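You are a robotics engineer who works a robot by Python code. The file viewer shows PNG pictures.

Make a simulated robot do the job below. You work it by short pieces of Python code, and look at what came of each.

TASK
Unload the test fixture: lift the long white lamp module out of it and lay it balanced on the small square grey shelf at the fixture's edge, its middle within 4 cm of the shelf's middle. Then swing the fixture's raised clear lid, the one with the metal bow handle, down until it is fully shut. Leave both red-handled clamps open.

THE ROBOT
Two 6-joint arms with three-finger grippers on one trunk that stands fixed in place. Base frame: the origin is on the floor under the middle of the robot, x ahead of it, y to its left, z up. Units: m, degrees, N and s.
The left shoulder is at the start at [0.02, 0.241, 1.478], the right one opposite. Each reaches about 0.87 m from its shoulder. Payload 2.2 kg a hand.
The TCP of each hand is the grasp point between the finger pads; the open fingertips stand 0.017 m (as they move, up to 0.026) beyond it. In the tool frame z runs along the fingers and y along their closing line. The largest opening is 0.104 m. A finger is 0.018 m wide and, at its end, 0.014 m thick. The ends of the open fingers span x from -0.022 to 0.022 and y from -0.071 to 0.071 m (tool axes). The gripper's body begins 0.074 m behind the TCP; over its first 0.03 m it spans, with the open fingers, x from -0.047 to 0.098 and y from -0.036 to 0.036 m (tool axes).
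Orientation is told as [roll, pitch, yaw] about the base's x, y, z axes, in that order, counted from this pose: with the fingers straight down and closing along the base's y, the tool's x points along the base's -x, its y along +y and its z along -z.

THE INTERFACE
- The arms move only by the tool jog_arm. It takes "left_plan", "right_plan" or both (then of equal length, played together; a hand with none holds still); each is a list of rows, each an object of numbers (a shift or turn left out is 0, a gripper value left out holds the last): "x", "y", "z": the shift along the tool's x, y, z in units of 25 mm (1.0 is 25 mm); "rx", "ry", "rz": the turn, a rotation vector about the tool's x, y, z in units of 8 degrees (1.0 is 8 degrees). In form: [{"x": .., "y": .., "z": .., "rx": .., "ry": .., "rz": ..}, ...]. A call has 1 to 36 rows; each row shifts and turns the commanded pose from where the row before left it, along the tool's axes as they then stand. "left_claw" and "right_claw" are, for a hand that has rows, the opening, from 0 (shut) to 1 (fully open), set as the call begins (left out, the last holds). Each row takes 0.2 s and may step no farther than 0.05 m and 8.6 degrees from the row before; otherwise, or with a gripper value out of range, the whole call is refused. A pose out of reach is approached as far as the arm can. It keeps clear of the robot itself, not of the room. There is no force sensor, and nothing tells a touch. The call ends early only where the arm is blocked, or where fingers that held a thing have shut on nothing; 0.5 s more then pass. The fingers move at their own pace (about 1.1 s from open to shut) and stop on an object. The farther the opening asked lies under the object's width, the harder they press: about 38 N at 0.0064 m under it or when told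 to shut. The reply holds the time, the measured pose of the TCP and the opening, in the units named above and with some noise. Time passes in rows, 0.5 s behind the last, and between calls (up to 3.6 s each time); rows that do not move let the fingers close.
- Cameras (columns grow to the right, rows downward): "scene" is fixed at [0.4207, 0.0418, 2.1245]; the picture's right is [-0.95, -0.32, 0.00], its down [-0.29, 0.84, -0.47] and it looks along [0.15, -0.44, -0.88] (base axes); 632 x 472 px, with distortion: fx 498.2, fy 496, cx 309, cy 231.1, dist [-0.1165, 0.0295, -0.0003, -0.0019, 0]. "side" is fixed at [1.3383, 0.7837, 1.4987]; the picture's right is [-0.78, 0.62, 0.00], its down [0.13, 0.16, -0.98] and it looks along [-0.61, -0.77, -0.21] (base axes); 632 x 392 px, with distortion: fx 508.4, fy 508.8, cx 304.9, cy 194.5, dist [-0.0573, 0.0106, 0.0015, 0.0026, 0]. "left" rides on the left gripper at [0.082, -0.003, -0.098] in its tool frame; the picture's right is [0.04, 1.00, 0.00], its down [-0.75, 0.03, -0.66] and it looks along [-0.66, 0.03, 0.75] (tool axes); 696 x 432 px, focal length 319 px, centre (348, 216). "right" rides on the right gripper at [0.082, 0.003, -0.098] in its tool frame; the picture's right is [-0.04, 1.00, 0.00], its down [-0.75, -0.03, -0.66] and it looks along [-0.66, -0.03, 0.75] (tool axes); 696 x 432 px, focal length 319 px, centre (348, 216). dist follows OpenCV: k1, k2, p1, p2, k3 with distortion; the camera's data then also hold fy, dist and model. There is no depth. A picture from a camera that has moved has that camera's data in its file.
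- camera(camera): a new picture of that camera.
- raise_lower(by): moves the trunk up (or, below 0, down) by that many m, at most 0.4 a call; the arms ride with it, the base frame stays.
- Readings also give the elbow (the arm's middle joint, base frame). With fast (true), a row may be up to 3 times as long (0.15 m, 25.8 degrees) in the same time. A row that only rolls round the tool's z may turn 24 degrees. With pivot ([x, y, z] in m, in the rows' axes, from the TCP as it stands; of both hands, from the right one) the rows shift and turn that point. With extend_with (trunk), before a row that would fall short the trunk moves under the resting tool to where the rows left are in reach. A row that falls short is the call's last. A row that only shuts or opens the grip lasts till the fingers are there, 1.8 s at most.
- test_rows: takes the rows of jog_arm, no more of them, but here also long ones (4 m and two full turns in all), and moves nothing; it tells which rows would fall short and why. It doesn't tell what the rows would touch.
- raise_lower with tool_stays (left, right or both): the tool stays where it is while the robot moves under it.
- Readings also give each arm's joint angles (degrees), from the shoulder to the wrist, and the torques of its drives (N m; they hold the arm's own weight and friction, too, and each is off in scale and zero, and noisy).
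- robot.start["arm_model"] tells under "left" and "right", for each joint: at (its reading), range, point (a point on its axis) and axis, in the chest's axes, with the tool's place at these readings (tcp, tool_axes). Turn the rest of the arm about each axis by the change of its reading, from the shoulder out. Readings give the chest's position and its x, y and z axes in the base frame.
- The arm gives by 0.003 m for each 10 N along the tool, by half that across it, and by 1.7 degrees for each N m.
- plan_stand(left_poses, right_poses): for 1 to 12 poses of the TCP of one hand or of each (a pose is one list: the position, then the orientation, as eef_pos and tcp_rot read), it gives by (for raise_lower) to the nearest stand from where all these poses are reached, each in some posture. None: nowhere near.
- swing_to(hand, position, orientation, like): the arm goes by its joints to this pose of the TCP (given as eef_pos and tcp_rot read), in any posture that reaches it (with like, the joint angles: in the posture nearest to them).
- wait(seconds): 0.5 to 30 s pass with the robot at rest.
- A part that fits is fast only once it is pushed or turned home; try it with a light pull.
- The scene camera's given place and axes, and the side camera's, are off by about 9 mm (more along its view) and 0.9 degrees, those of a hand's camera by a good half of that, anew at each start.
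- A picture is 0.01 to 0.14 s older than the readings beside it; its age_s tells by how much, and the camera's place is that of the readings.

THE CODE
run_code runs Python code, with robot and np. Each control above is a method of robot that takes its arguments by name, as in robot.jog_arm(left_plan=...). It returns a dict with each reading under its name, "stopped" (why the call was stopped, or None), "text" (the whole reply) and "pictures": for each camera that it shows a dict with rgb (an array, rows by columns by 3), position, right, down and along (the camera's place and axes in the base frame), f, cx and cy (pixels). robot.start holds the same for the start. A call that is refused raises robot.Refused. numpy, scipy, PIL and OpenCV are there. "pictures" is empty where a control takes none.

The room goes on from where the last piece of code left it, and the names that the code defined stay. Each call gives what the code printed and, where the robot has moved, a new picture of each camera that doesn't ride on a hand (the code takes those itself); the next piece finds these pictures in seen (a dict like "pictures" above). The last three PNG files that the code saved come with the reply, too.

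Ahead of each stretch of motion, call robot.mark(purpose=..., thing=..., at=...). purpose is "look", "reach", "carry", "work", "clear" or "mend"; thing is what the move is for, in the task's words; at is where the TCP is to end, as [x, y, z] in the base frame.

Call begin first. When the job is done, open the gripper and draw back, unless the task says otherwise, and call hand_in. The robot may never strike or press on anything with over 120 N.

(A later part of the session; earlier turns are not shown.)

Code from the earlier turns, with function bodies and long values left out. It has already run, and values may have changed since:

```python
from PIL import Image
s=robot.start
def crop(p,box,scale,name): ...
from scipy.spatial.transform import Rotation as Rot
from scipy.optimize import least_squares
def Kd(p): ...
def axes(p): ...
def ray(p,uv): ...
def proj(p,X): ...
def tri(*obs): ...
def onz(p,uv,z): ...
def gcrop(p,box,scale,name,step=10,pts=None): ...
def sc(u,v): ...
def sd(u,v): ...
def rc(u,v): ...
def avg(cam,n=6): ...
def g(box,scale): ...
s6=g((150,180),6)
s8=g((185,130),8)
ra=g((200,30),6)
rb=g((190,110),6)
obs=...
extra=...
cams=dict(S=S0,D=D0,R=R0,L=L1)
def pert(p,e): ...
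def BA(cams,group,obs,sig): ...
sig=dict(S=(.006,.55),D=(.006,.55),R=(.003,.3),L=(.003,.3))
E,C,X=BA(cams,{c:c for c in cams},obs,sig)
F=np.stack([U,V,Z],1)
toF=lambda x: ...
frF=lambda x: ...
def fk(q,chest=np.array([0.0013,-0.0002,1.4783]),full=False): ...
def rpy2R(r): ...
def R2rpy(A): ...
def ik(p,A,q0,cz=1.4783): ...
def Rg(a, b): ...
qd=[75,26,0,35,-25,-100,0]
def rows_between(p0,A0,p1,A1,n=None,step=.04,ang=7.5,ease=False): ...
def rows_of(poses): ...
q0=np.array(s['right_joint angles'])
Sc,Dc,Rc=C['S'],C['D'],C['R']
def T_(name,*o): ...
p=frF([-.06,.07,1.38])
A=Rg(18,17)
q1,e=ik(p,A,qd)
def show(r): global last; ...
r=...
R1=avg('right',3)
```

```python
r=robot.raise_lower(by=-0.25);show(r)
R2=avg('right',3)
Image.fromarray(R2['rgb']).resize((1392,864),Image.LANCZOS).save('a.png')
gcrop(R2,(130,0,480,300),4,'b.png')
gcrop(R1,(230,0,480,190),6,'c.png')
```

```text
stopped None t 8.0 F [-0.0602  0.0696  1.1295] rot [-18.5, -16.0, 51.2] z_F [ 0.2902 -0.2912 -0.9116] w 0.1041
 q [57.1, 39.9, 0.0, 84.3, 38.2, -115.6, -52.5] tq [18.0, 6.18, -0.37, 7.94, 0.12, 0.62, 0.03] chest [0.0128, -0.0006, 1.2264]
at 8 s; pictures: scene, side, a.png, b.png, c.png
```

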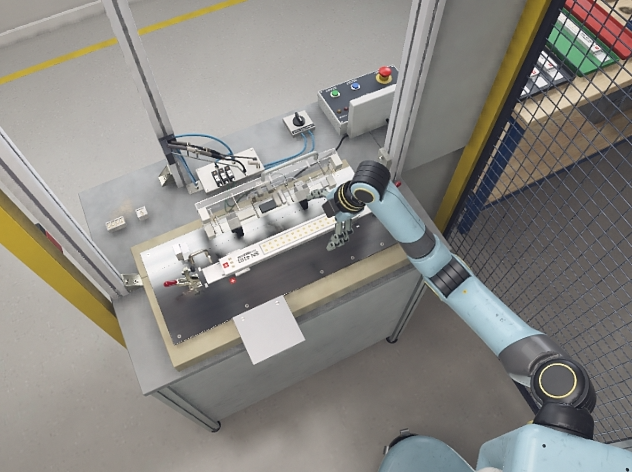

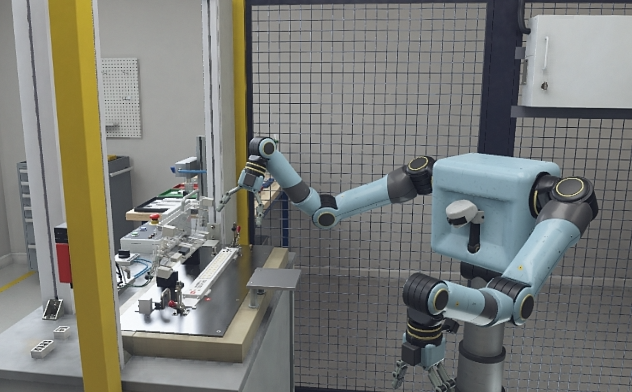

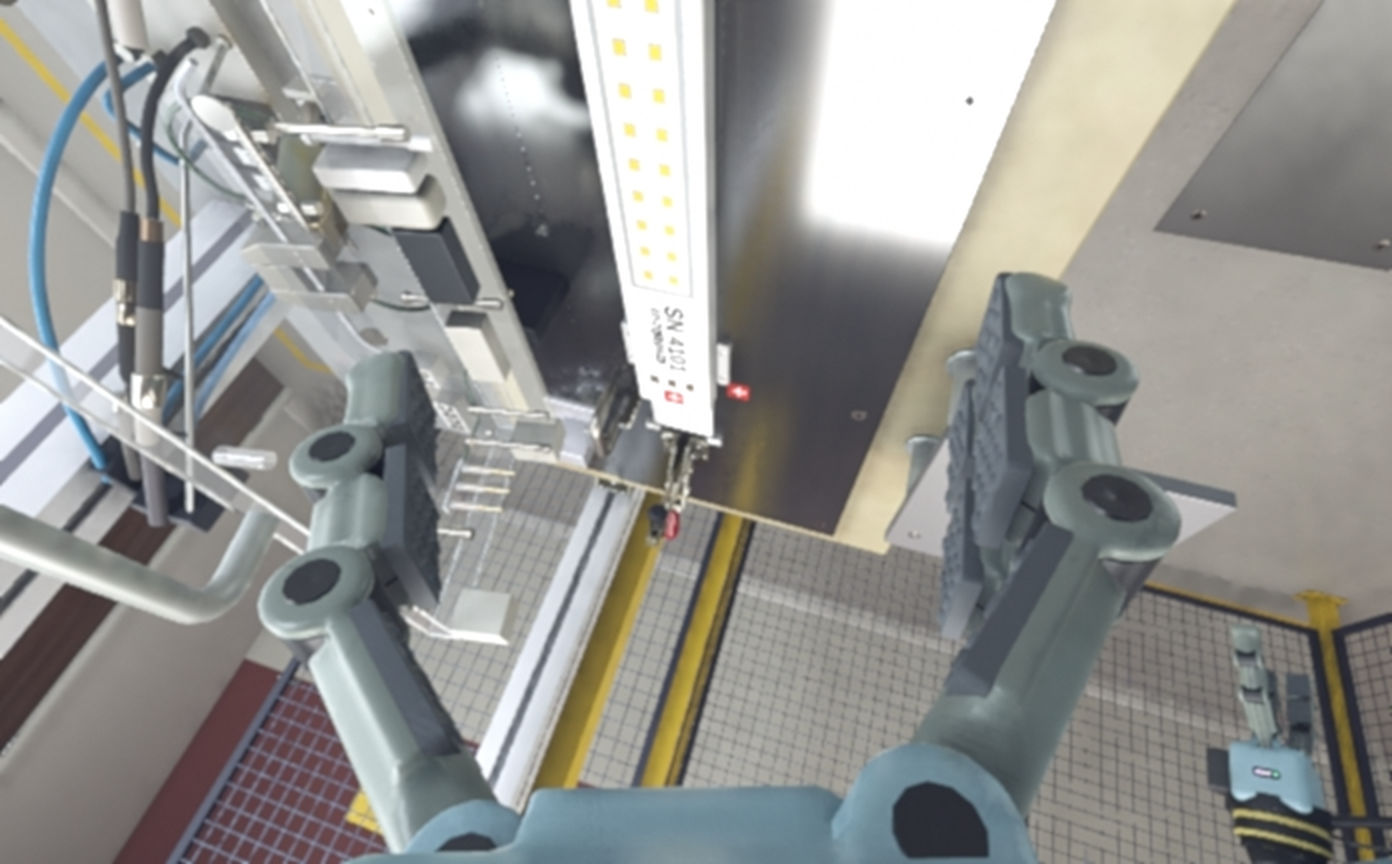

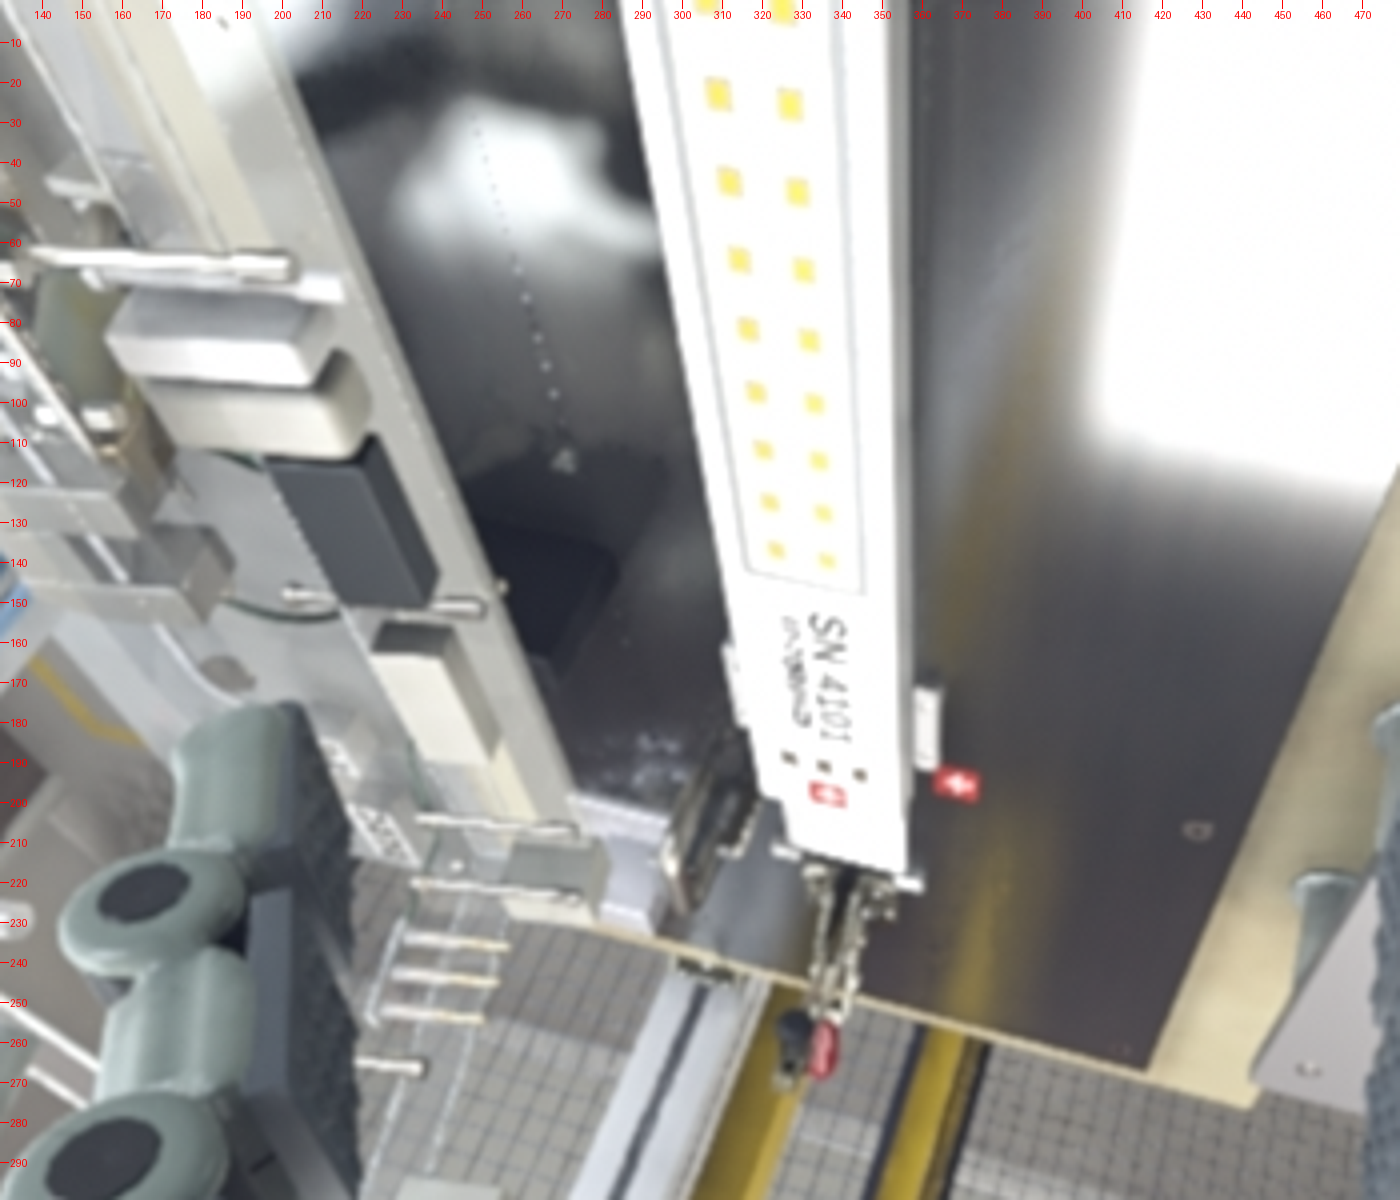

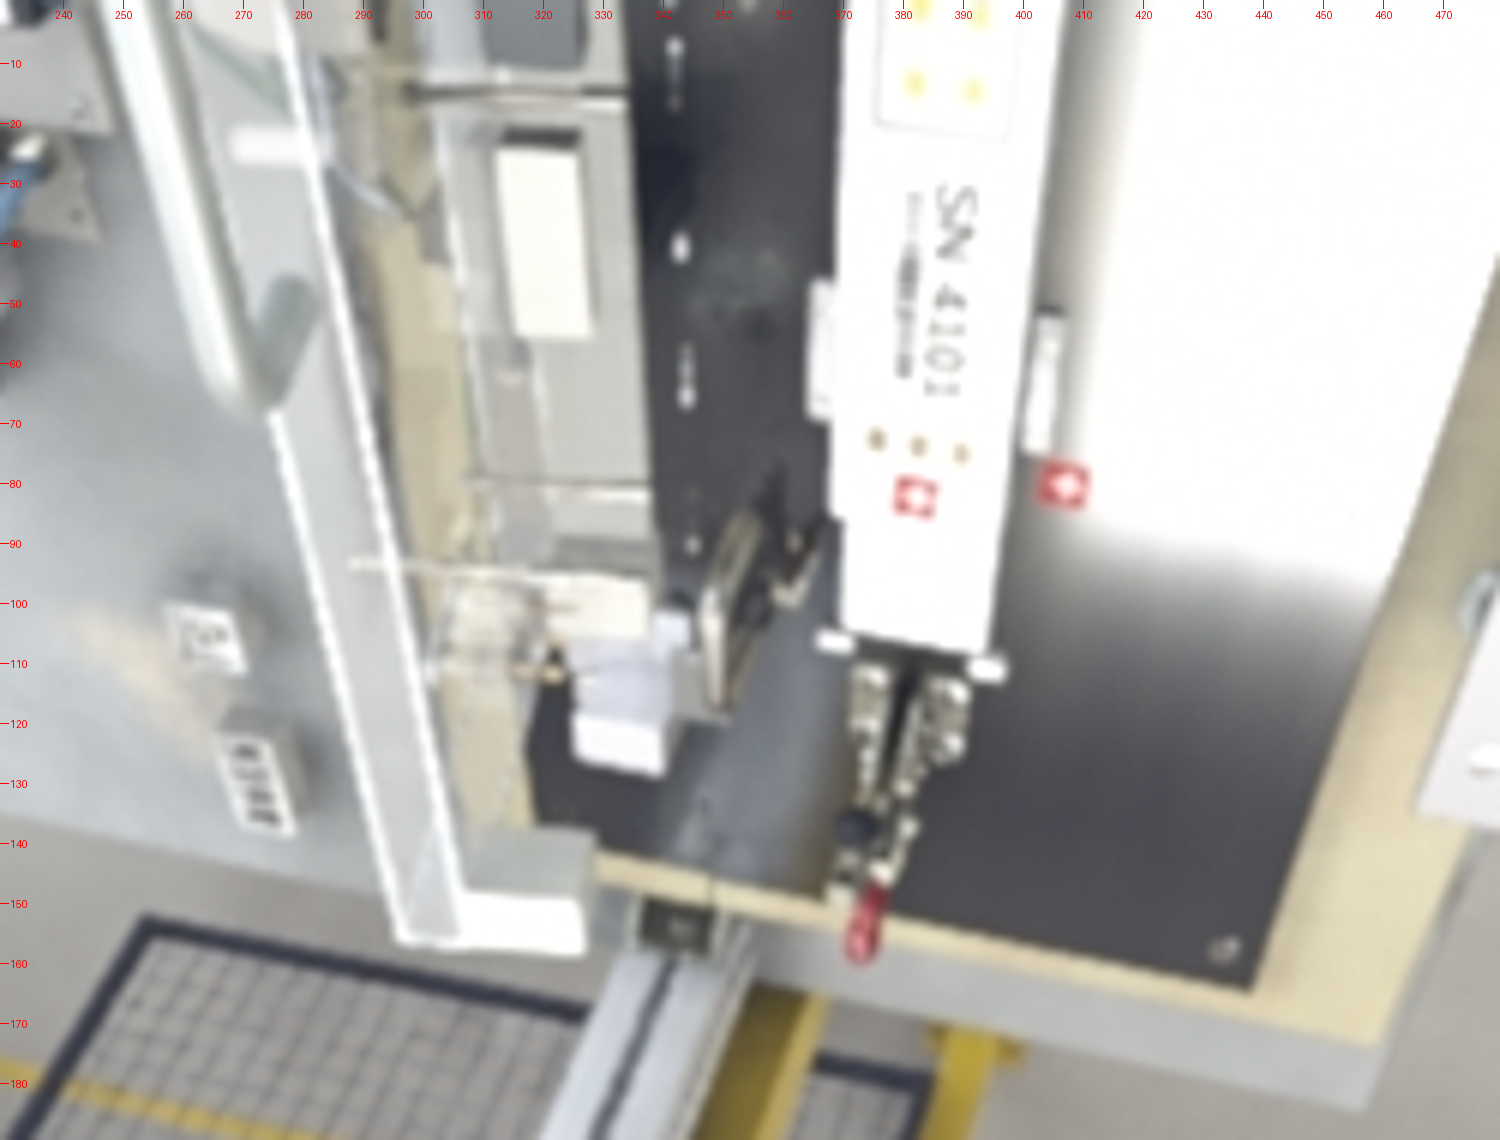

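```python
r1=g((230,0),6);r2=g((130,0),4)
def add(k,**kw): obs.setdefault(k,{}).update(kw)
add('red',R1=r1(915,497),R2=r2(827,794))
add('dot',R1=r1(1063,485),R2=r2(956,783))
add('padp',R1=r1(919,446),R2=r2(824,766))
add('led2',R1=r1(915,83),R2=r2(776,549))
add('led3',R1=r1(974,91),R2=r2(827,560))
add('l6f',R=ra(672,647),R2=r2(718,94),S=s6(889,307))
add('l6n',R=ra(698,619),R2=r2(790,104),S=s6(902,331))
obs['l6f']['S']=s6(923,292);obs['l6n']['S']=s6(935,316)
add('l9f',R=ra(783,734),R2=r2(748,329),S=s6(822,336))
add('l9n',R=ra(808,707),R2=r2(810,340),S=s6(835,360))
add('scr0',R1=r1(1224,949))
add('scr1',R2=r2(1197,830))
add('sh1',R1=rc(932,269));add('sh2',R1=rc(987,125));add('sh3',R1=rc(1191,156),R2=rc(1237,506));add('sh4',R1=rc(1089,301))
add('scr2',R2=rc(969.5,101))
add('tab_pn',R1=r1(988,654),R2=r2(906,872));add('tab_pf',R1=r1(842,627))
add('top_pf',R1=r1(830,517),R2=r2(760,797))
cams.update(R1=R1,R2=R2)
grp=lambda:{c:c[0] for c in cams}
E,C,X=BA(cams,grp(),obs,sig)
extra['h_p'].update(R1=r1(258,385),R2=rc(205,603))
extra['hf_p'].update(R1=r1(297,295),R2=rc(262,512))
extra['lid_pb'].update(R1=r1(397,940))
extra['blk_p_tip']=dict(R1=r1(585,953),R2=rc(508,644))
extra['pinA']=dict(R1=r1(625,98),R2=r2(483,607),S=s8(592,700))
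extra['pinB']=dict(R2=r2(292,268),S=s8(868,572))
extra['pinC']=dict(R1=r1(648,492),R2=r2(578,831))
extra['dark_a'].update(R1=r1(575,68))
extra['whiteblk']=dict(R1=r1(592,338),R2=r2(492,765))
extra['tabsmall']=dict(R1=r1(235,145),R2=rc(214,456))
for k,o in {**obs,**extra}.items():
    x,e=tri(*[(C[c],uv) for c,uv in o.items()]);print(k,list(o),toF(x),np.abs(e).max())
for uv in [(622,0),(680,330),(740,680),(890,0),(897,330),(903,680),(909,0),(911,330),(913,680)]:
    print(uv,toF(onz(C['R2'],r2(*uv),X['l9f'][2])),toF(onz(C['R2'],r2(*uv),X['dot'][2])))
print(last['chest axes'])
```

```text
cost 25.681170731465805 {'D': (array([ 0.0049,  0.0007, -0.0096]), array([ 0.35, -0.24,  0.  ])), 'L': (array([-0.002 , -0.0017, -0.0019]), array([ 0.12, -0.42,  0.11])), 'R': (array([ 0.0004, -0.0037, -0.0004]), array([-1.14, -0.04, -0.61])), 'S': (array([-0.0003,  0.0044, -0.0119]), array([ 0.51, -0.18, -0.21]))}
sh1 ['S', 'D', 'R', 'R1'] [0.2205 0.1496 1.0164] 0.7
sh2 ['S', 'D', 'R', 'R1'] [0.0906 0.1492 1.0168] 0.4
sh3 ['S', 'D', 'R', 'R1', 'R2'] [0.0913 0.2723 1.0157] 0.9
sh4 ['S', 'D', 'R1'] [0.221  0.2725 1.0163] 0.2
red ['S', 'D', 'R', 'R1', 'R2'] [ 0.1812 -0.0057  0.975 ] 0.3
blk ['S', 'R'] [-0.1817 -0.0046  0.9751] 0.2
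dot ['S', 'D', 'R', 'R1', 'R2'] [0.1815 0.0344 0.9581] 0.4
scr0 ['S', 'D', 'R', 'L', 'R1'] [0.3559 0.1129 0.9567] 0.4
scr1 ['S', 'D', 'R', 'R2'] [0.1761 0.1133 0.9574] 0.3
scr2 ['S', 'R', 'R2'] [-0.033   0.1144  0.9587] 0.6
scr3 ['S', 'R'] [-0.1231  0.1147  0.9581] 0.1
scr4 ['S', 'R'] [-0.2128  0.1145  0.9578] 0.1
top_pf ['S', 'D', 'R', 'R1', 'R2'] [ 0.1925 -0.0302  0.9739] 0.7
top_mf ['S', 'D', 'R'] [-0.1932 -0.0264  0.9765] 0.5
tab_pf ['S', 'R', 'R1'] [ 0.2419 -0.0283  0.9621] 0.3
tab_pn ['S', 'R', 'D', 'R1', 'R2'] [0.2399 0.0183 0.9636] 0.6
tab_mf ['S', 'R'] [-0.2412 -0.0289  0.9598] 0.1
tab_mn ['S', 'R'] [-0.2416  0.0162  0.958 ] 0.1
led0 ['S', 'R'] [-0.1428 -0.011   0.9771] 0.1
led1 ['S', 'R'] [-0.1425  0.0014  0.9736] 0.0
led2 ['S', 'R', 'R1', 'R2'] [ 0.0709 -0.0122  0.9749] 0.2
led3 ['S', 'R', 'R1', 'R2'] [0.0707 0.0018 0.9753] 0.4
padm ['S', 'R'] [-0.1658 -0.0049  0.9741] 0.1
padp ['S', 'R', 'R1', 'R2'] [ 0.1653 -0.0057  0.9745] 0.2
l6f ['R', 'R2', 'S'] [-0.0439 -0.0113  0.9761] 0.6
l6n ['R', 'R2', 'S'] [-0.0435  0.0021  0.9752] 0.8
l9f ['R', 'R2', 'S'] [ 0.0054 -0.0118  0.9755] 0.3
l9n ['R', 'R2', 'S'] [0.0053 0.002  0.9754] 0.6
h_p ['S', 'D', 'R', 'R1', 'R2'] [ 0.0231 -0.0744  1.1894] 3.0
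h_m ['S', 'D', 'R'] [-0.1125 -0.0748  1.1905] 2.1
hf_p ['S', 'D', 'R', 'R1', 'R2'] [ 0.0256 -0.0796  1.1574] 2.0
hf_m ['S', 'R'] [-0.1136 -0.0815  1.1544] 0.8
lid_pb ['S', 'D', 'R', 'R1'] [ 0.1958 -0.0873  1.1633] 3.2
lid_mb ['S', 'R'] [-0.1684 -0.0893  1.1586] 0.1
blk_p_tip ['R1', 'R2'] [ 0.1931 -0.0438  1.1509] 0.3
blk_m_tip ['S', 'R'] [-0.1667 -0.0447  1.1501] 0.0
hingeblk_m_a ['S', 'R'] [-0.0659 -0.0973  0.9704] 0.1
hingeblk_m_b ['S', 'R'] [-0.1027 -0.0887  0.9858] 0.2
post_m_foot ['S', 'R'] [-0.0781 -0.0758  0.9473] 0.9
dark_a ['S', 'R', 'R1'] [ 0.0443 -0.0721  1.0357] 0.9
dark_b ['S', 'R'] [ 0.0043 -0.0727  1.0337] 0.2
lowblk_m ['S', 'R'] [-0.1667 -0.0654  1.0351] 0.4
pinA ['R1', 'R2', 'S'] [ 0.0561 -0.0666  1.0254] 0.6
pinB ['R2', 'S'] [-0.0408 -0.0638  1.0385] 0.5
pinC ['R1', 'R2'] [ 0.1555 -0.067   1.0252] 0.1
whiteblk ['R1', 'R2'] [ 0.1049 -0.0731  1.0389] 0.1
tabsmall ['R1', 'R2'] [ 0.0053 -0.0901  1.1483] 0.6
(622, 0) [-0.0572 -0.0271  0.9755] [-0.0483 -0.0367  0.9581]
(680, 330) [ 0.0088 -0.0279  0.9755] [ 0.023  -0.0375  0.9581]
(740, 680) [ 0.1292 -0.0297  0.9755] [ 0.153  -0.0394  0.9581]
(890, 0) [-0.0626  0.022   0.9755] [-0.0541  0.0163  0.9581]
(897, 330) [-0.0008  0.0221  0.9755] [0.0126 0.0164 0.9581]
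(903, 680) [0.1116 0.0217 0.9755] [0.1341 0.016  0.9581]
(909, 0) [-0.063   0.0253  0.9755] [-0.0545  0.0199  0.9581]
(911, 330) [-0.0014  0.0251  0.9755] [0.012  0.0196 0.9581]
(913, 680) [0.1106 0.0247 0.9755] [0.133  0.0192 0.9581]
[[0.9989, 0.0, -0.0475], [0.0, 1.0, 0.0002], [0.0475, -0.0002, 0.9989]]
at 8 s; pictures: none, as the robot has not moved
```

```python
def pose(r=None):
    r=r or last
    return np.array(r['right_eef_pos']),rpy2R(r['right_tcp_rot'])
p,A=pose()
def tool_on_x(cam,uv,x,p,A):
    o,v=ray(cam,uv);o=A.T@(o-p);v=A.T@v;return o+v*(x-o[0])/v[0]
for nm,cam in(('raw',R2),('cal',C['R2'])):
    print(nm)
    for uv,x in[((331,447),.0095),((1086,360),.0225),((311,581),.0095),((1116,498),.0225),((408,351),.008),((1003,274),.021)]:
        print('  ',tool_on_x(cam,rc(*uv),x,p,A))
def bez(p0,pc,p1,A0,A1,n,ease=True):
    rv=Rot.from_matrix(A0.T@A1).as_rotvec();ts=np.linspace(0,1,n+1)
    if ease: ts=.5*ts+.5*ts*ts*(3-2*ts)
    return [((1-t)**2*p0+2*t*(1-t)*pc+t*t*p1,A0@Rot.from_rotvec(rv*t).as_matrix()) for t in ts]
AG=Rg(5,6);pG=frF([-.03,-.003,.9905]);pH=pG-AG[:,2]*.035
path=bez(p,pH-AG[:,2]*.06,pH,A,AG,9)
print(robot.test_rows(right_plan=rows_of(path+[(pG,AG)]))['text'])
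```

```text
raw
   [ 0.0095 -0.0644 -0.0171]
   [ 0.0225  0.0599 -0.0167]
   [ 0.0095 -0.0547 -0.0453]
   [ 0.0225  0.0506 -0.0455]
   [ 0.008  -0.0625  0.0148]
   [0.021  0.0588 0.0147]
cal
   [ 0.0095 -0.0649 -0.0159]
   [ 0.0225  0.062  -0.0127]
   [ 0.0095 -0.0553 -0.044 ]
   [ 0.0225  0.053  -0.042 ]
   [ 0.008  -0.0627  0.0154]
   [0.021  0.06   0.0185]
every row is in reach
at 8 s; pictures: scene, side
```

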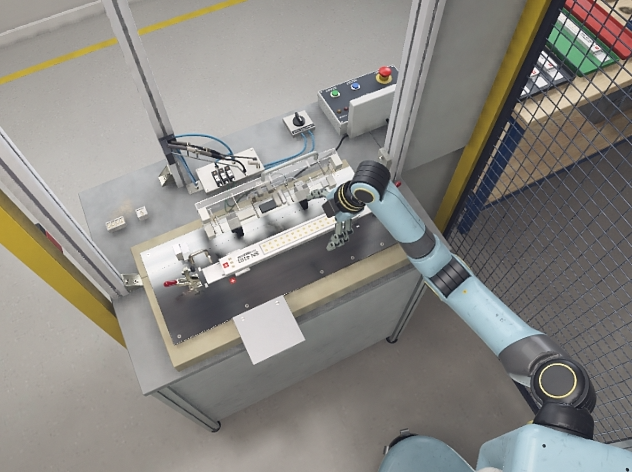

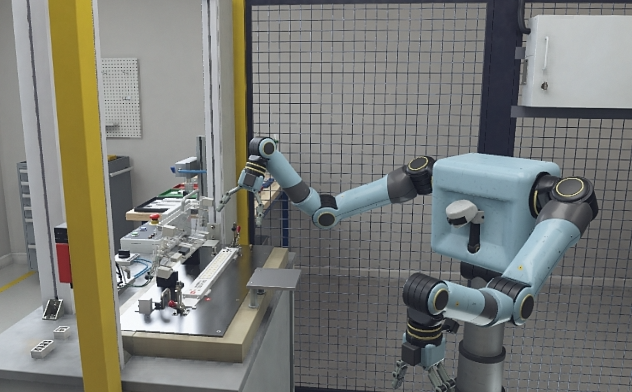

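```python
robot.mark(purpose='reach',thing='long white lamp module',at=list(map(float,pG)))
r=robot.jog_arm(right_plan=rows_of(path),right_claw=.62);show(r);cmd=path[-1];print(toF(pH),F.T@AG[:,2])
R3=avg('right',3)
Image.fromarray(R3['rgb']).resize((1392,864),Image.LANCZOS).save('a.png')
D2=avg('side',3);gcrop(D2,(150,150,290,320),7,'b.png')
S2=avg('scene',3);gcrop(S2,(230,150,390,280),7,'c.png')
```

```text
stopped None t 10.3 F [-0.0333 -0.0005  1.0262] rot [-5.4, -6.2, 46.2] z_F [ 0.1082 -0.0933 -0.9897] w 0.0641
 q [74.6, 28.0, 0.0, 35.3, 13.0, -101.7, -68.6] tq [21.85, 2.42, -0.37, 10.57, 0.14, 0.16, 0.01] chest [0.0126, -0.0005, 1.2264]
[-0.0337  0.      1.0252] [ 0.1045 -0.0867 -0.9907]
at 10 s; pictures: scene, side, a.png, b.png, c.png
```

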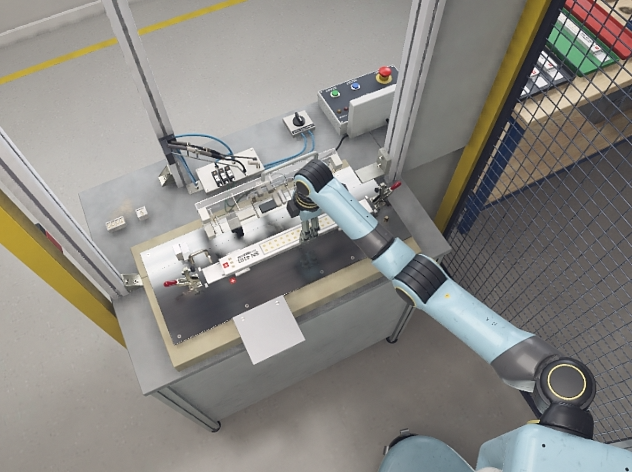

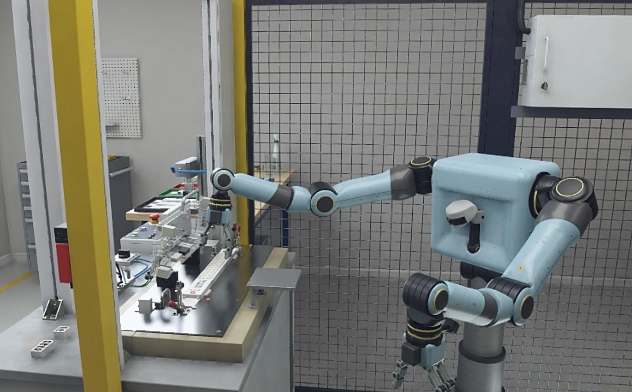

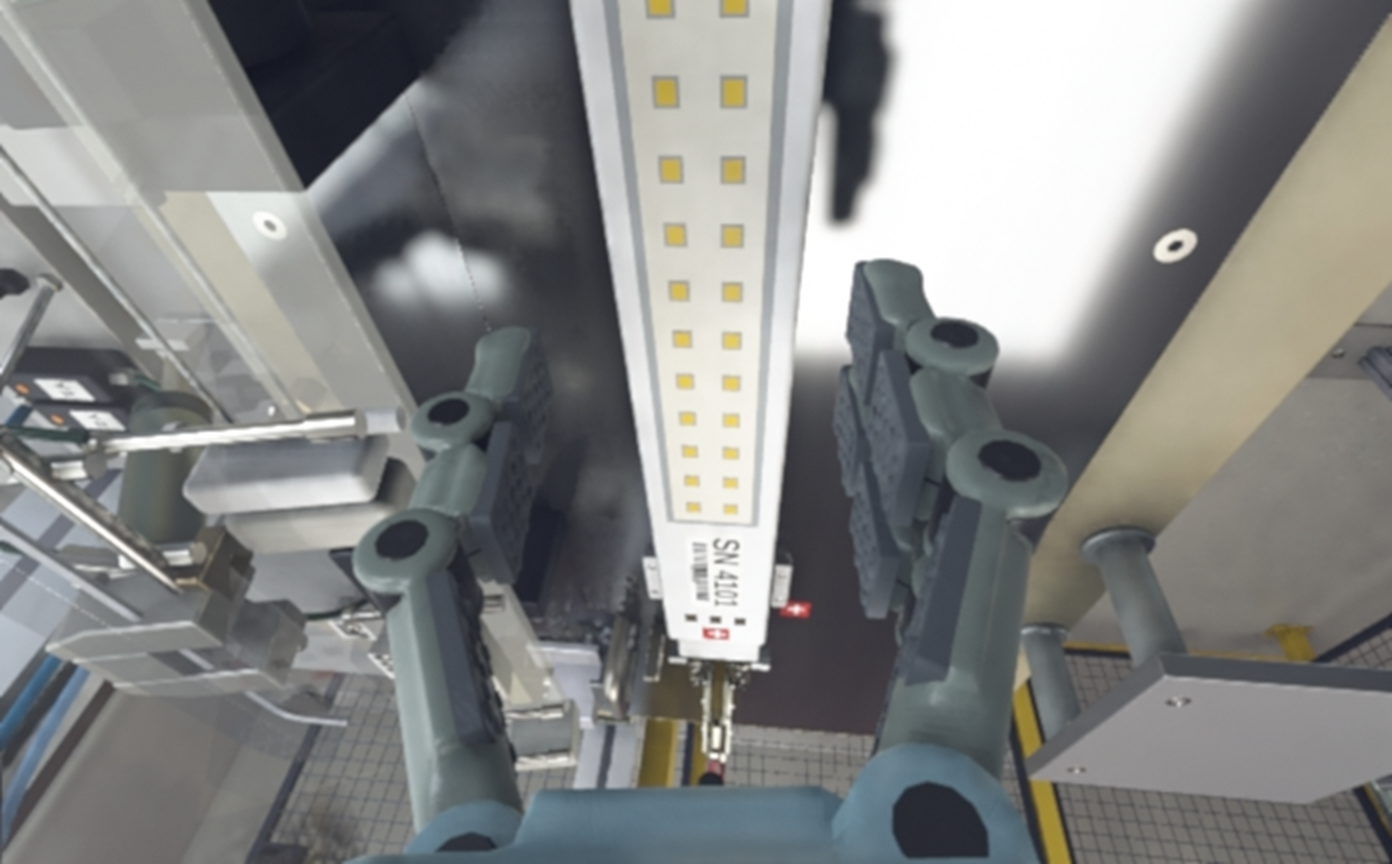

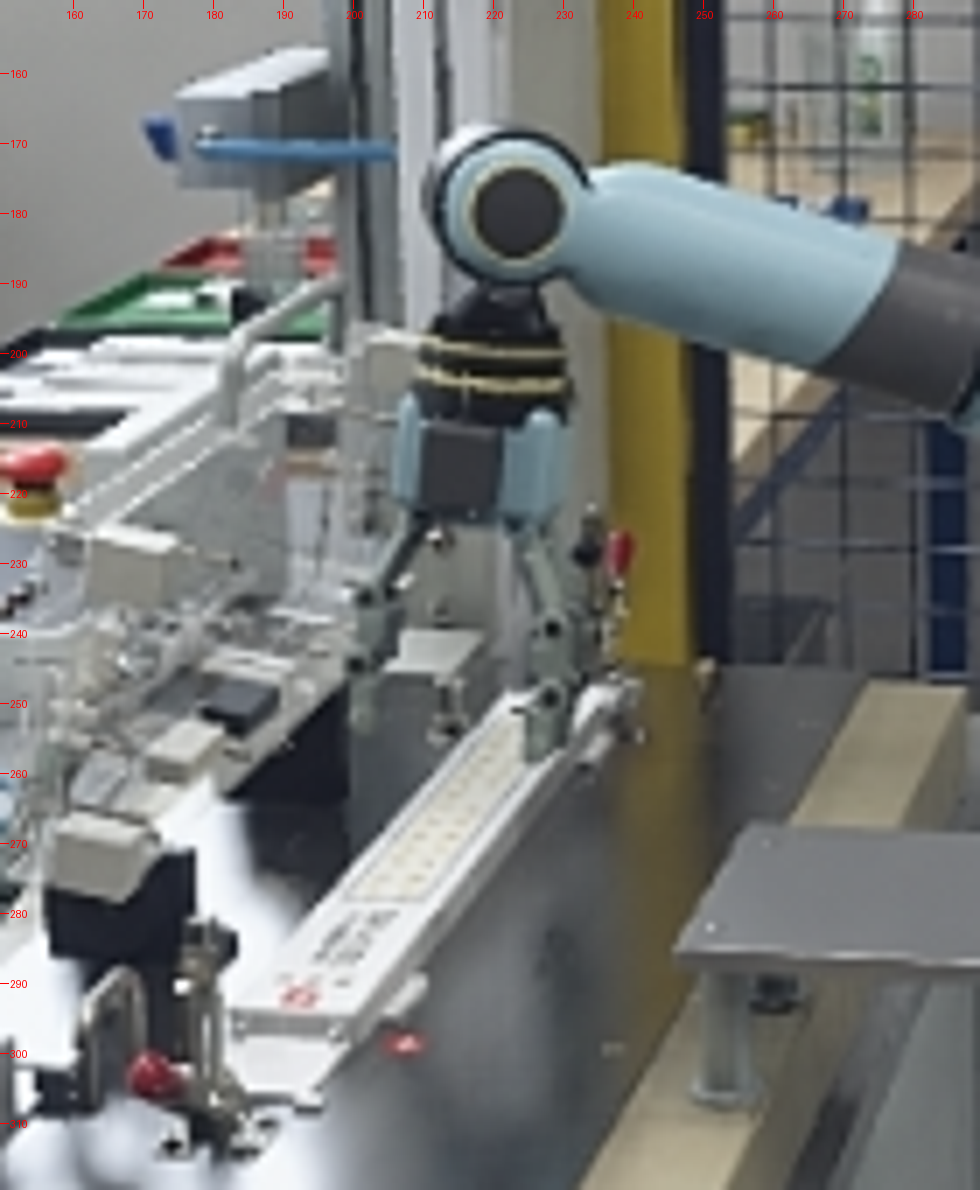

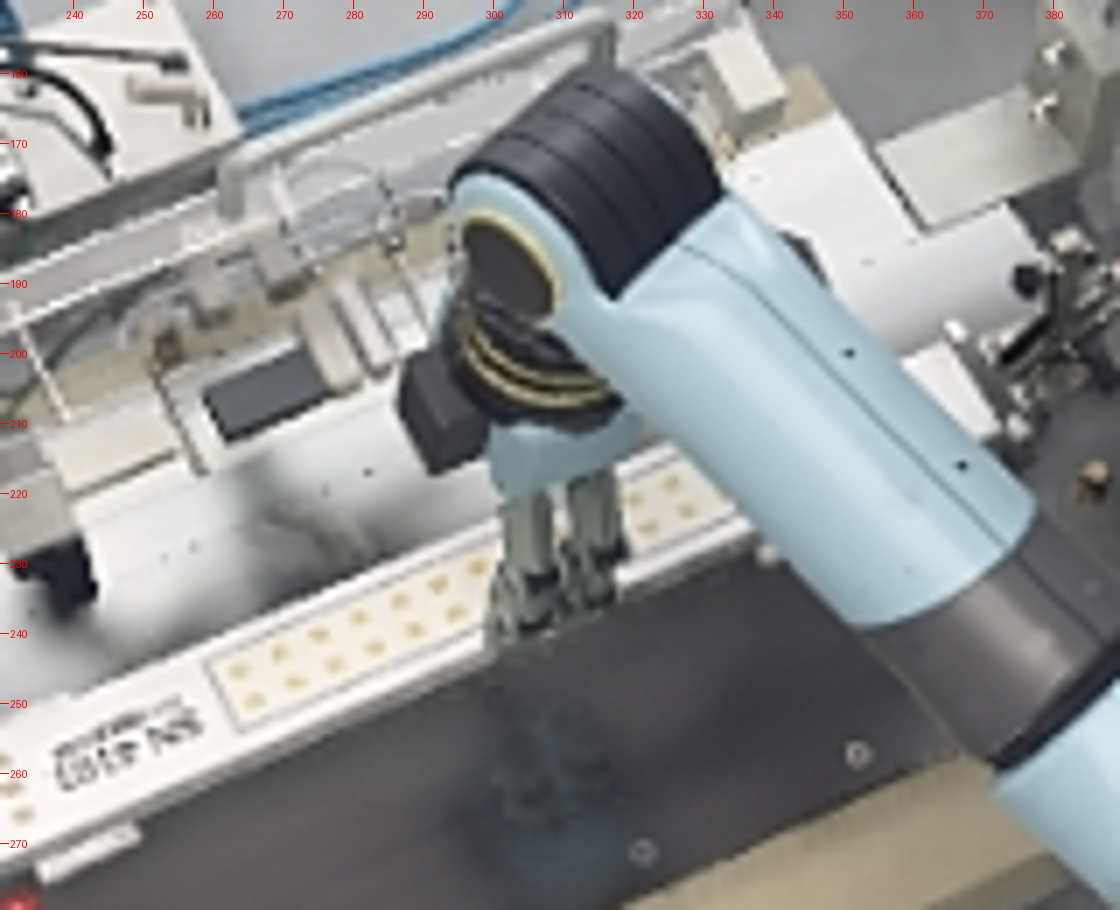

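```python
add('led2',R3=rc(694,507.5));add('led3',R3=rc(730.5,509.5))
add('l9f',R3=rc(685,381.5));add('l9n',R3=rc(731.5,383))
add('l6f',R3=rc(675.5,235));add('l6n',R3=rc(732.5,236))
add('red',R3=rc(716,634));add('dot',R3=rc(796,610));add('padp',R3=rc(715.5,619.5))
add('scr2',R3=rc(1175,245.5));add('sh2',R3=rc(1167,674));add('sh1',R3=rc(1029,779));add('sh4',R3=rc(1305,802))
cams.update(R3=R3)
E,C,X=BA(cams,grp(),obs,sig)
for k in('led2','led3','l9f','l9n','l6f','l6n','red','blk','dot','scr1','scr2','sh1','sh2','sh3','sh4'):
    o=obs[k];x,e=tri(*[(C[c],uv) for c,uv in o.items()]);print(k,toF(X[k]),toF(x),np.abs(e).max())
p,A=pose()
for uv in[(571,0),(612,290),(650,520),(831,0),(801,290),(779,520)]:
    print(uv,toF(onz(C['R3'],rc(*uv),X['l9f'][2])))
for uv,x in[((448,411),.0095),((955,334),.0225),((400,539),.0095),((1009,460),.0225),((535,328),.008),((857,263),.021)]:
    t=tool_on_x(C['R3'],rc(*uv),x,p,A);print('  ',t,toF(p+A@t))
x,e=tri((C['R3'],rc(405,419)),(C['R2'],r2(345,288)));print('pin',toF(x),e)
gcrop(R3,(190,100,520,330),4,'a.png')
```

```text
cost 38.03075430735764 {'D': (array([-0.0003, -0.0029, -0.0086]), array([0.47, 0.06, 0.24])), 'L': (array([-0.0026, -0.0008, -0.0025]), array([ 0.06, -1.06,  0.05])), 'R': (array([ 0.0009, -0.0011, -0.0104]), array([-0.98, -0.53, -0.24])), 'S': (array([ 0.0008,  0.0048, -0.0181]), array([0.71, 0.06, 0.28]))}
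led2 [ 0.0635 -0.0117  0.9811] [ 0.064  -0.0119  0.9806] 0.5
led3 [0.0637 0.0022 0.981 ] [0.064  0.0021 0.9808] 0.6
l9f [-0.0014 -0.011   0.9807] [-0.0014 -0.0111  0.9808] 0.3
l9n [-0.0012  0.0029  0.9805] [-0.0014  0.0028  0.9808] 0.5
l6f [-0.0506 -0.0103  0.9808] [-0.051  -0.0103  0.9813] 0.6
l6n [-0.0502  0.0035  0.9802] [-0.0504  0.0033  0.9806] 0.7
red [ 0.1744 -0.0063  0.9806] [ 0.1745 -0.0063  0.9808] 0.4
blk [-0.1893 -0.0026  0.9794] [-0.1893 -0.0027  0.9795] 0.1
dot [0.1751 0.0337 0.964 ] [0.1752 0.0338 0.964 ] 0.7
scr1 [0.1709 0.1128 0.9634] [0.1708 0.1129 0.9633] 0.4
scr2 [-0.038   0.1159  0.9625] [-0.0386  0.1158  0.9633] 1.2
sh1 [0.2155 0.1488 1.023 ] [0.2157 0.149  1.0226] 0.8
sh2 [0.0855 0.1502 1.0224] [0.0855 0.1498 1.0226] 0.5
sh3 [0.0879 0.2733 1.0216] [0.0876 0.2733 1.0218] 0.9
sh4 [0.2172 0.2725 1.0219] [0.2173 0.2724 1.0219] 0.4
(571, 0) [-0.0997 -0.0266  0.9807]
(612, 290) [-0.0341 -0.0285  0.9807]
(650, 520) [ 0.0742 -0.0295  0.9807]
(831, 0) [-0.0986  0.0217  0.9807]
(801, 290) [-0.0353  0.021   0.9807]
(779, 520) [0.0692 0.0204 0.9807]
   [ 0.0095 -0.0506 -0.0054] [-0.0434 -0.0504  1.0352]
   [ 0.0225  0.0479 -0.0027] [-0.0558  0.0473  1.022 ]
   [ 0.0095 -0.0486 -0.0379] [-0.047  -0.0454  1.0672]
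   [ 0.0225  0.0462 -0.0359] [-0.0594  0.0488  1.055 ]
   [ 0.008  -0.0397  0.0268] [-0.0384 -0.0425  1.0025]
   [0.021  0.0356 0.0289] [-0.0509  0.0321  0.9919]
pin [-0.0383 -0.0627  1.0338] [array([-1.1,  0.8]), array([ 0.7, -0.4])]
at 10 s; pictures: a.png
```

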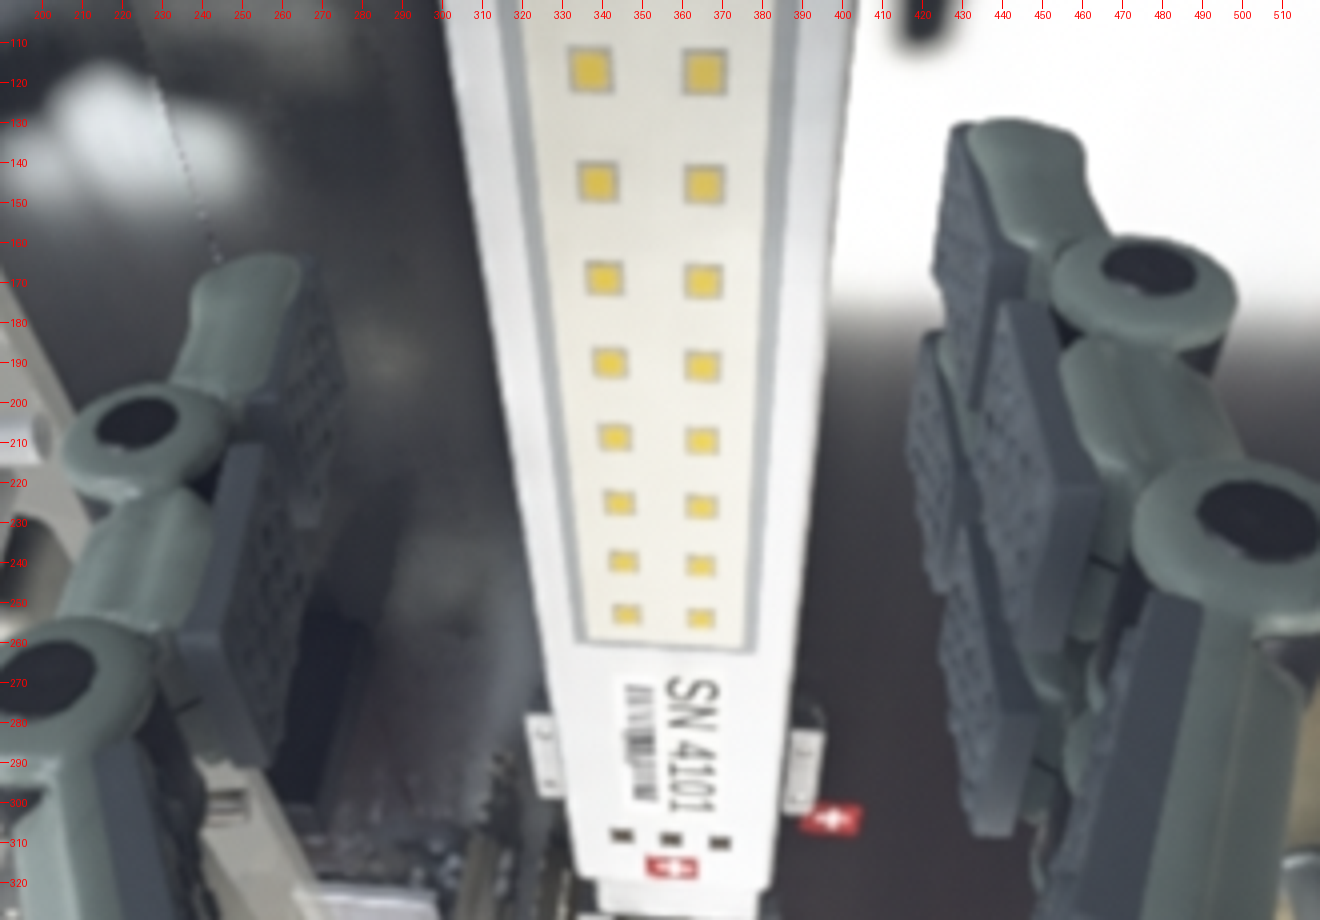

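```python
def armpts(r,side='right'):
    M=s['arm_model'][side];q=r[side+'_joint angles'];Rm=np.eye(3);t=np.zeros(3);out=[]
    CA=np.array(r['chest axes']).T;cp=np.array(r['chest position'])
    for i in range(7):
        p=np.array(M['point'][i]);a=np.array(M['axis'][i]);out.append((cp+CA@(Rm@p+t),CA@Rm@a))
        if np.linalg.norm(a)<.5: continue
        Ri=Rot.from_rotvec(a/np.linalg.norm(a)*np.radians(q[i]-M['at'][i])).as_matrix()
        t=t+Rm@(p-Ri@p);Rm=Rm@Ri
    return out
def wristcap(r,side):
    A=rpy2R(r[side+'_tcp_rot']);w=np.array(r[side+'_eef_pos'])-A[:,2]*.2122
    a=armpts(r,side)[5][1];return w,a*np.sign(a[1])
rH=last;d7=g((150,150),7);s7=g((230,150),7);d6=g((385,115),6);d9=g((260,0),9);s5=g((340,0),5)
caps=[('D',d7(518,212),wristcap(rH,'right')),('S',s7(510,268),wristcap(rH,'right')),('D',d9(340,230),wristcap(s,'right')),('D',d6(410,202),wristcap(s,'left')),('S',s5(494,422),wristcap(s,'right'))]
pHm,AHm=pose(rH);p0m,A0m=pose(s)
def BA2(cams,obs):
    gs=['D','L','R','S'];ks=list(obs);hs=[c for c in cams if c[0]=='R']
    X0=[tri(*[(cams[c],uv) for c,uv in obs[k].items()])[0] for k in ks]
    g0=np.array([.045,.0102,.062,-.017,.053,-.045,.046,-.007,.044,-.038,.0605,.035,.025])
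    n1=24;n2=n1+6*len(hs);n3=n2+len(g0)
    def unpack(x):
        E={gn:x[6*i:6*i+6] for i,gn in enumerate(gs)};Cc={}
        for c in cams:
            q=pert(cams[c],E[c[0]])
            if c in hs: i=hs.index(c);q=pert(q,x[n1+6*i:n1+6*i+6])
            Cc[c]=q
        return E,Cc,x[n2:n3],x[n3:].reshape(-1,3)
    def f(x):
        E,Cc,G,Xx=unpack(x);r=[]
        for gn in gs:r+=list(E[gn][:3]/sig[gn][0])+list(E[gn][3:]/np.radians(sig[gn][1]*1.3))
        h=x[n1:n2].reshape(-1,6);r+=list((h[:,:3]/.0006).ravel())+list((h[:,3:]/np.radians(.15)).ravel())
        for c in cams:
            ii=[i for i,k in enumerate(ks) if c in obs[k]]
            if ii: r+=list(((proj(Cc[c],Xx[ii])-np.array([obs[ks[i]][c] for i in ii]))/.6).ravel())
        for c,uv,(w,a) in caps: r+=list((proj(Cc[c],w+a*G[0])[0]-uv)/.8)
        xs=G[1];r.append((xs-.0102)/.001)
        def kn(y,z,sg): return [[sg*xs,-y,z],[sg*(xs+.013),y,z]]
        def ob(c,p,A,pts,uvs,sd_): return list(((proj(Cc[c],p+np.array(pts)@A.T)-np.array(uvs))/sd_).ravel())
        r+=ob('R',p0m,A0m,kn(G[2],G[3],1)+kn(G[4],G[5],1),[rc(331,447),rc(1086,360),rc(311,581),rc(1116,498)],1.5)
        r+=ob('R3',pHm,AHm,kn(G[6],G[7],1)+kn(G[8],G[9],1),[rc(448,411),rc(955,334),rc(400,539),rc(1009,460)],1.5)
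        r+=ob('D',pHm,AHm,kn(G[6],G[7],-1)+kn(G[8],G[9],-1),[d7(355,664),d7(545,698),d7(367,596),d7(553,629)],.6)
        pl=np.array(s['left_eef_pos']);Al=rpy2R(s['left_tcp_rot'])
        r+=ob('D',pl,Al,kn(G[2],G[3],-1)+kn(G[4],G[5],-1),[d6(92,788),d6(397,906),d6(120,712),d6(377,802)],.8)
        r+=ob('R',p0m,A0m,[[.008,-G[10],.017],[.021,G[10],.017]],[rc(408,351),rc(1003,274)],2.5)
        r+=ob('R3',pHm,AHm,[[.008,-G[11],G[12]],[.021,G[11],G[12]]],[rc(535,328),rc(857,263)],2.5)
        return np.array(r)
    o=least_squares(f,np.r_[np.zeros(n2),g0,np.ravel(X0)],x_scale=.01)
    E,Cc,G,Xx=unpack(o.x);print('cost',o.cost,len(o.fun)-len(o.x),{k:(v[:3].round(4),np.degrees(v[3:]).round(2)) for k,v in E.items()},'\nG',G)
    return E,Cc,dict(zip(ks,Xx))
E,C,X=BA2(cams,obs)
for k in('led2','led3','l9f','l9n','l6f','l6n','red','blk','dot','scr1','scr2','scr3','sh1','sh2','sh3','sh4'): print(k,toF(X[k]))
for uv in[(571,0),(612,290),(650,520),(831,0),(801,290),(779,520)]:
    print(uv,toF(onz(C['R3'],rc(*uv),X['l9f'][2])))
x,e=tri((C['R3'],rc(405,419)),(C['R2'],r2(345,288)));print('pin',toF(x),e)
```

```text
cost 26.129006902216187 168 {'D': (array([ 0.0013,  0.0005, -0.0109]), array([ 0.28, -0.08, -0.2 ])), 'L': (array([-0.0013, -0.0011, -0.0012]), array([ 0.14, -0.32,  0.14])), 'R': (array([ 0.0018, -0.001 , -0.0002]), array([-0.72, -0.12, -0.07])), 'S': (array([ 0.0023,  0.0087, -0.01  ]), array([ 0.52, -0.29,  0.29]))} 
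G [ 0.0349  0.0104  0.0621 -0.0159  0.0529 -0.0441  0.0441 -0.0068  0.0424
 -0.0363  0.0612  0.0343  0.024 ]
led2 [ 0.0714 -0.0104  0.973 ]
led3 [0.0716 0.0035 0.973 ]
l9f [ 0.0064 -0.0099  0.9728]
l9n [0.0065 0.0041 0.9727]
l6f [-0.0429 -0.0093  0.9731]
l6n [-0.0425  0.0045  0.9727]
red [ 0.1821 -0.0047  0.9724]
blk [-0.1812 -0.002   0.9693]
dot [0.1827 0.0354 0.956 ]
scr1 [0.1781 0.1147 0.9558]
scr2 [-0.0307  0.1174  0.9558]
scr3 [-0.1211  0.1177  0.9542]
sh1 [0.2228 0.1502 1.016 ]
sh2 [0.0928 0.1513 1.0159]
sh3 [0.0945 0.2747 1.0156]
sh4 [0.224  0.2738 1.0159]
(571, 0) [-0.0921 -0.0259  0.9728]
(612, 290) [-0.0262 -0.0276  0.9728]
(650, 520) [ 0.0818 -0.0282  0.9728]
(831, 0) [-0.091   0.0227  0.9728]
(801, 290) [-0.0273  0.0221  0.9728]
(779, 520) [0.0773 0.0218 0.9728]
pin [-0.0293 -0.0631  1.0251] [array([-1.2,  0.9]), array([ 0.7, -0.4])]
at 10 s; pictures: none, as the robot has not moved
```

```python
p,A=pose();pG=frF([-.028,-.001,.988])
rows=rows_between(p,A,pG,AG,n=4,ease=True)
t=robot.test_rows(right_plan=rows)['text'];print(t)
if 'every row' in t:
    robot.mark(purpose='reach',thing='long white lamp module',at=list(map(float,pG)))
    r=robot.jog_arm(right_plan=rows);show(r)
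    if r['stopped'] is None and abs(r['right_eef_pos'][2]-pG[2])<.002:
        r=robot.jog_arm(right_plan=[{}],right_claw=.36);show(r)
    R4=avg('right',3)
    Image.fromarray(R4['rgb']).resize((1392,864),Image.LANCZOS).save('a.png')
    D3=avg('side',3);gcrop(D3,(150,190,290,320),7,'b.png')
```

```text
every row is in reach
stopped None t 11.7 F [-0.0289 -0.0017  0.987 ] rot [-5.1, -6.0, 46.6] z_F [ 0.1054 -0.0874 -0.9906] w 0.0641
 q [73.0, 27.2, 0.0, 31.5, 13.0, -96.8, -69.3] tq [22.3, 2.69, -0.35, 11.11, 0.18, 0.0, 0.07] chest [0.0127, -0.0006, 1.2264]
stopped None t 12.9 F [-0.0275 -0.0006  0.9876] rot [-5.0, -6.0, 46.3] z_F [ 0.1049 -0.0862 -0.9907] w 0.0504
 q [73.0, 27.2, 0.0, 31.5, 13.0, -96.9, -69.0] tq [21.63, 2.44, -0.35, 10.26, 0.1, 0.26, 0.03] chest [0.0123, -0.0003, 1.2264]
at 13 s; pictures: scene, side, a.png, b.png
```

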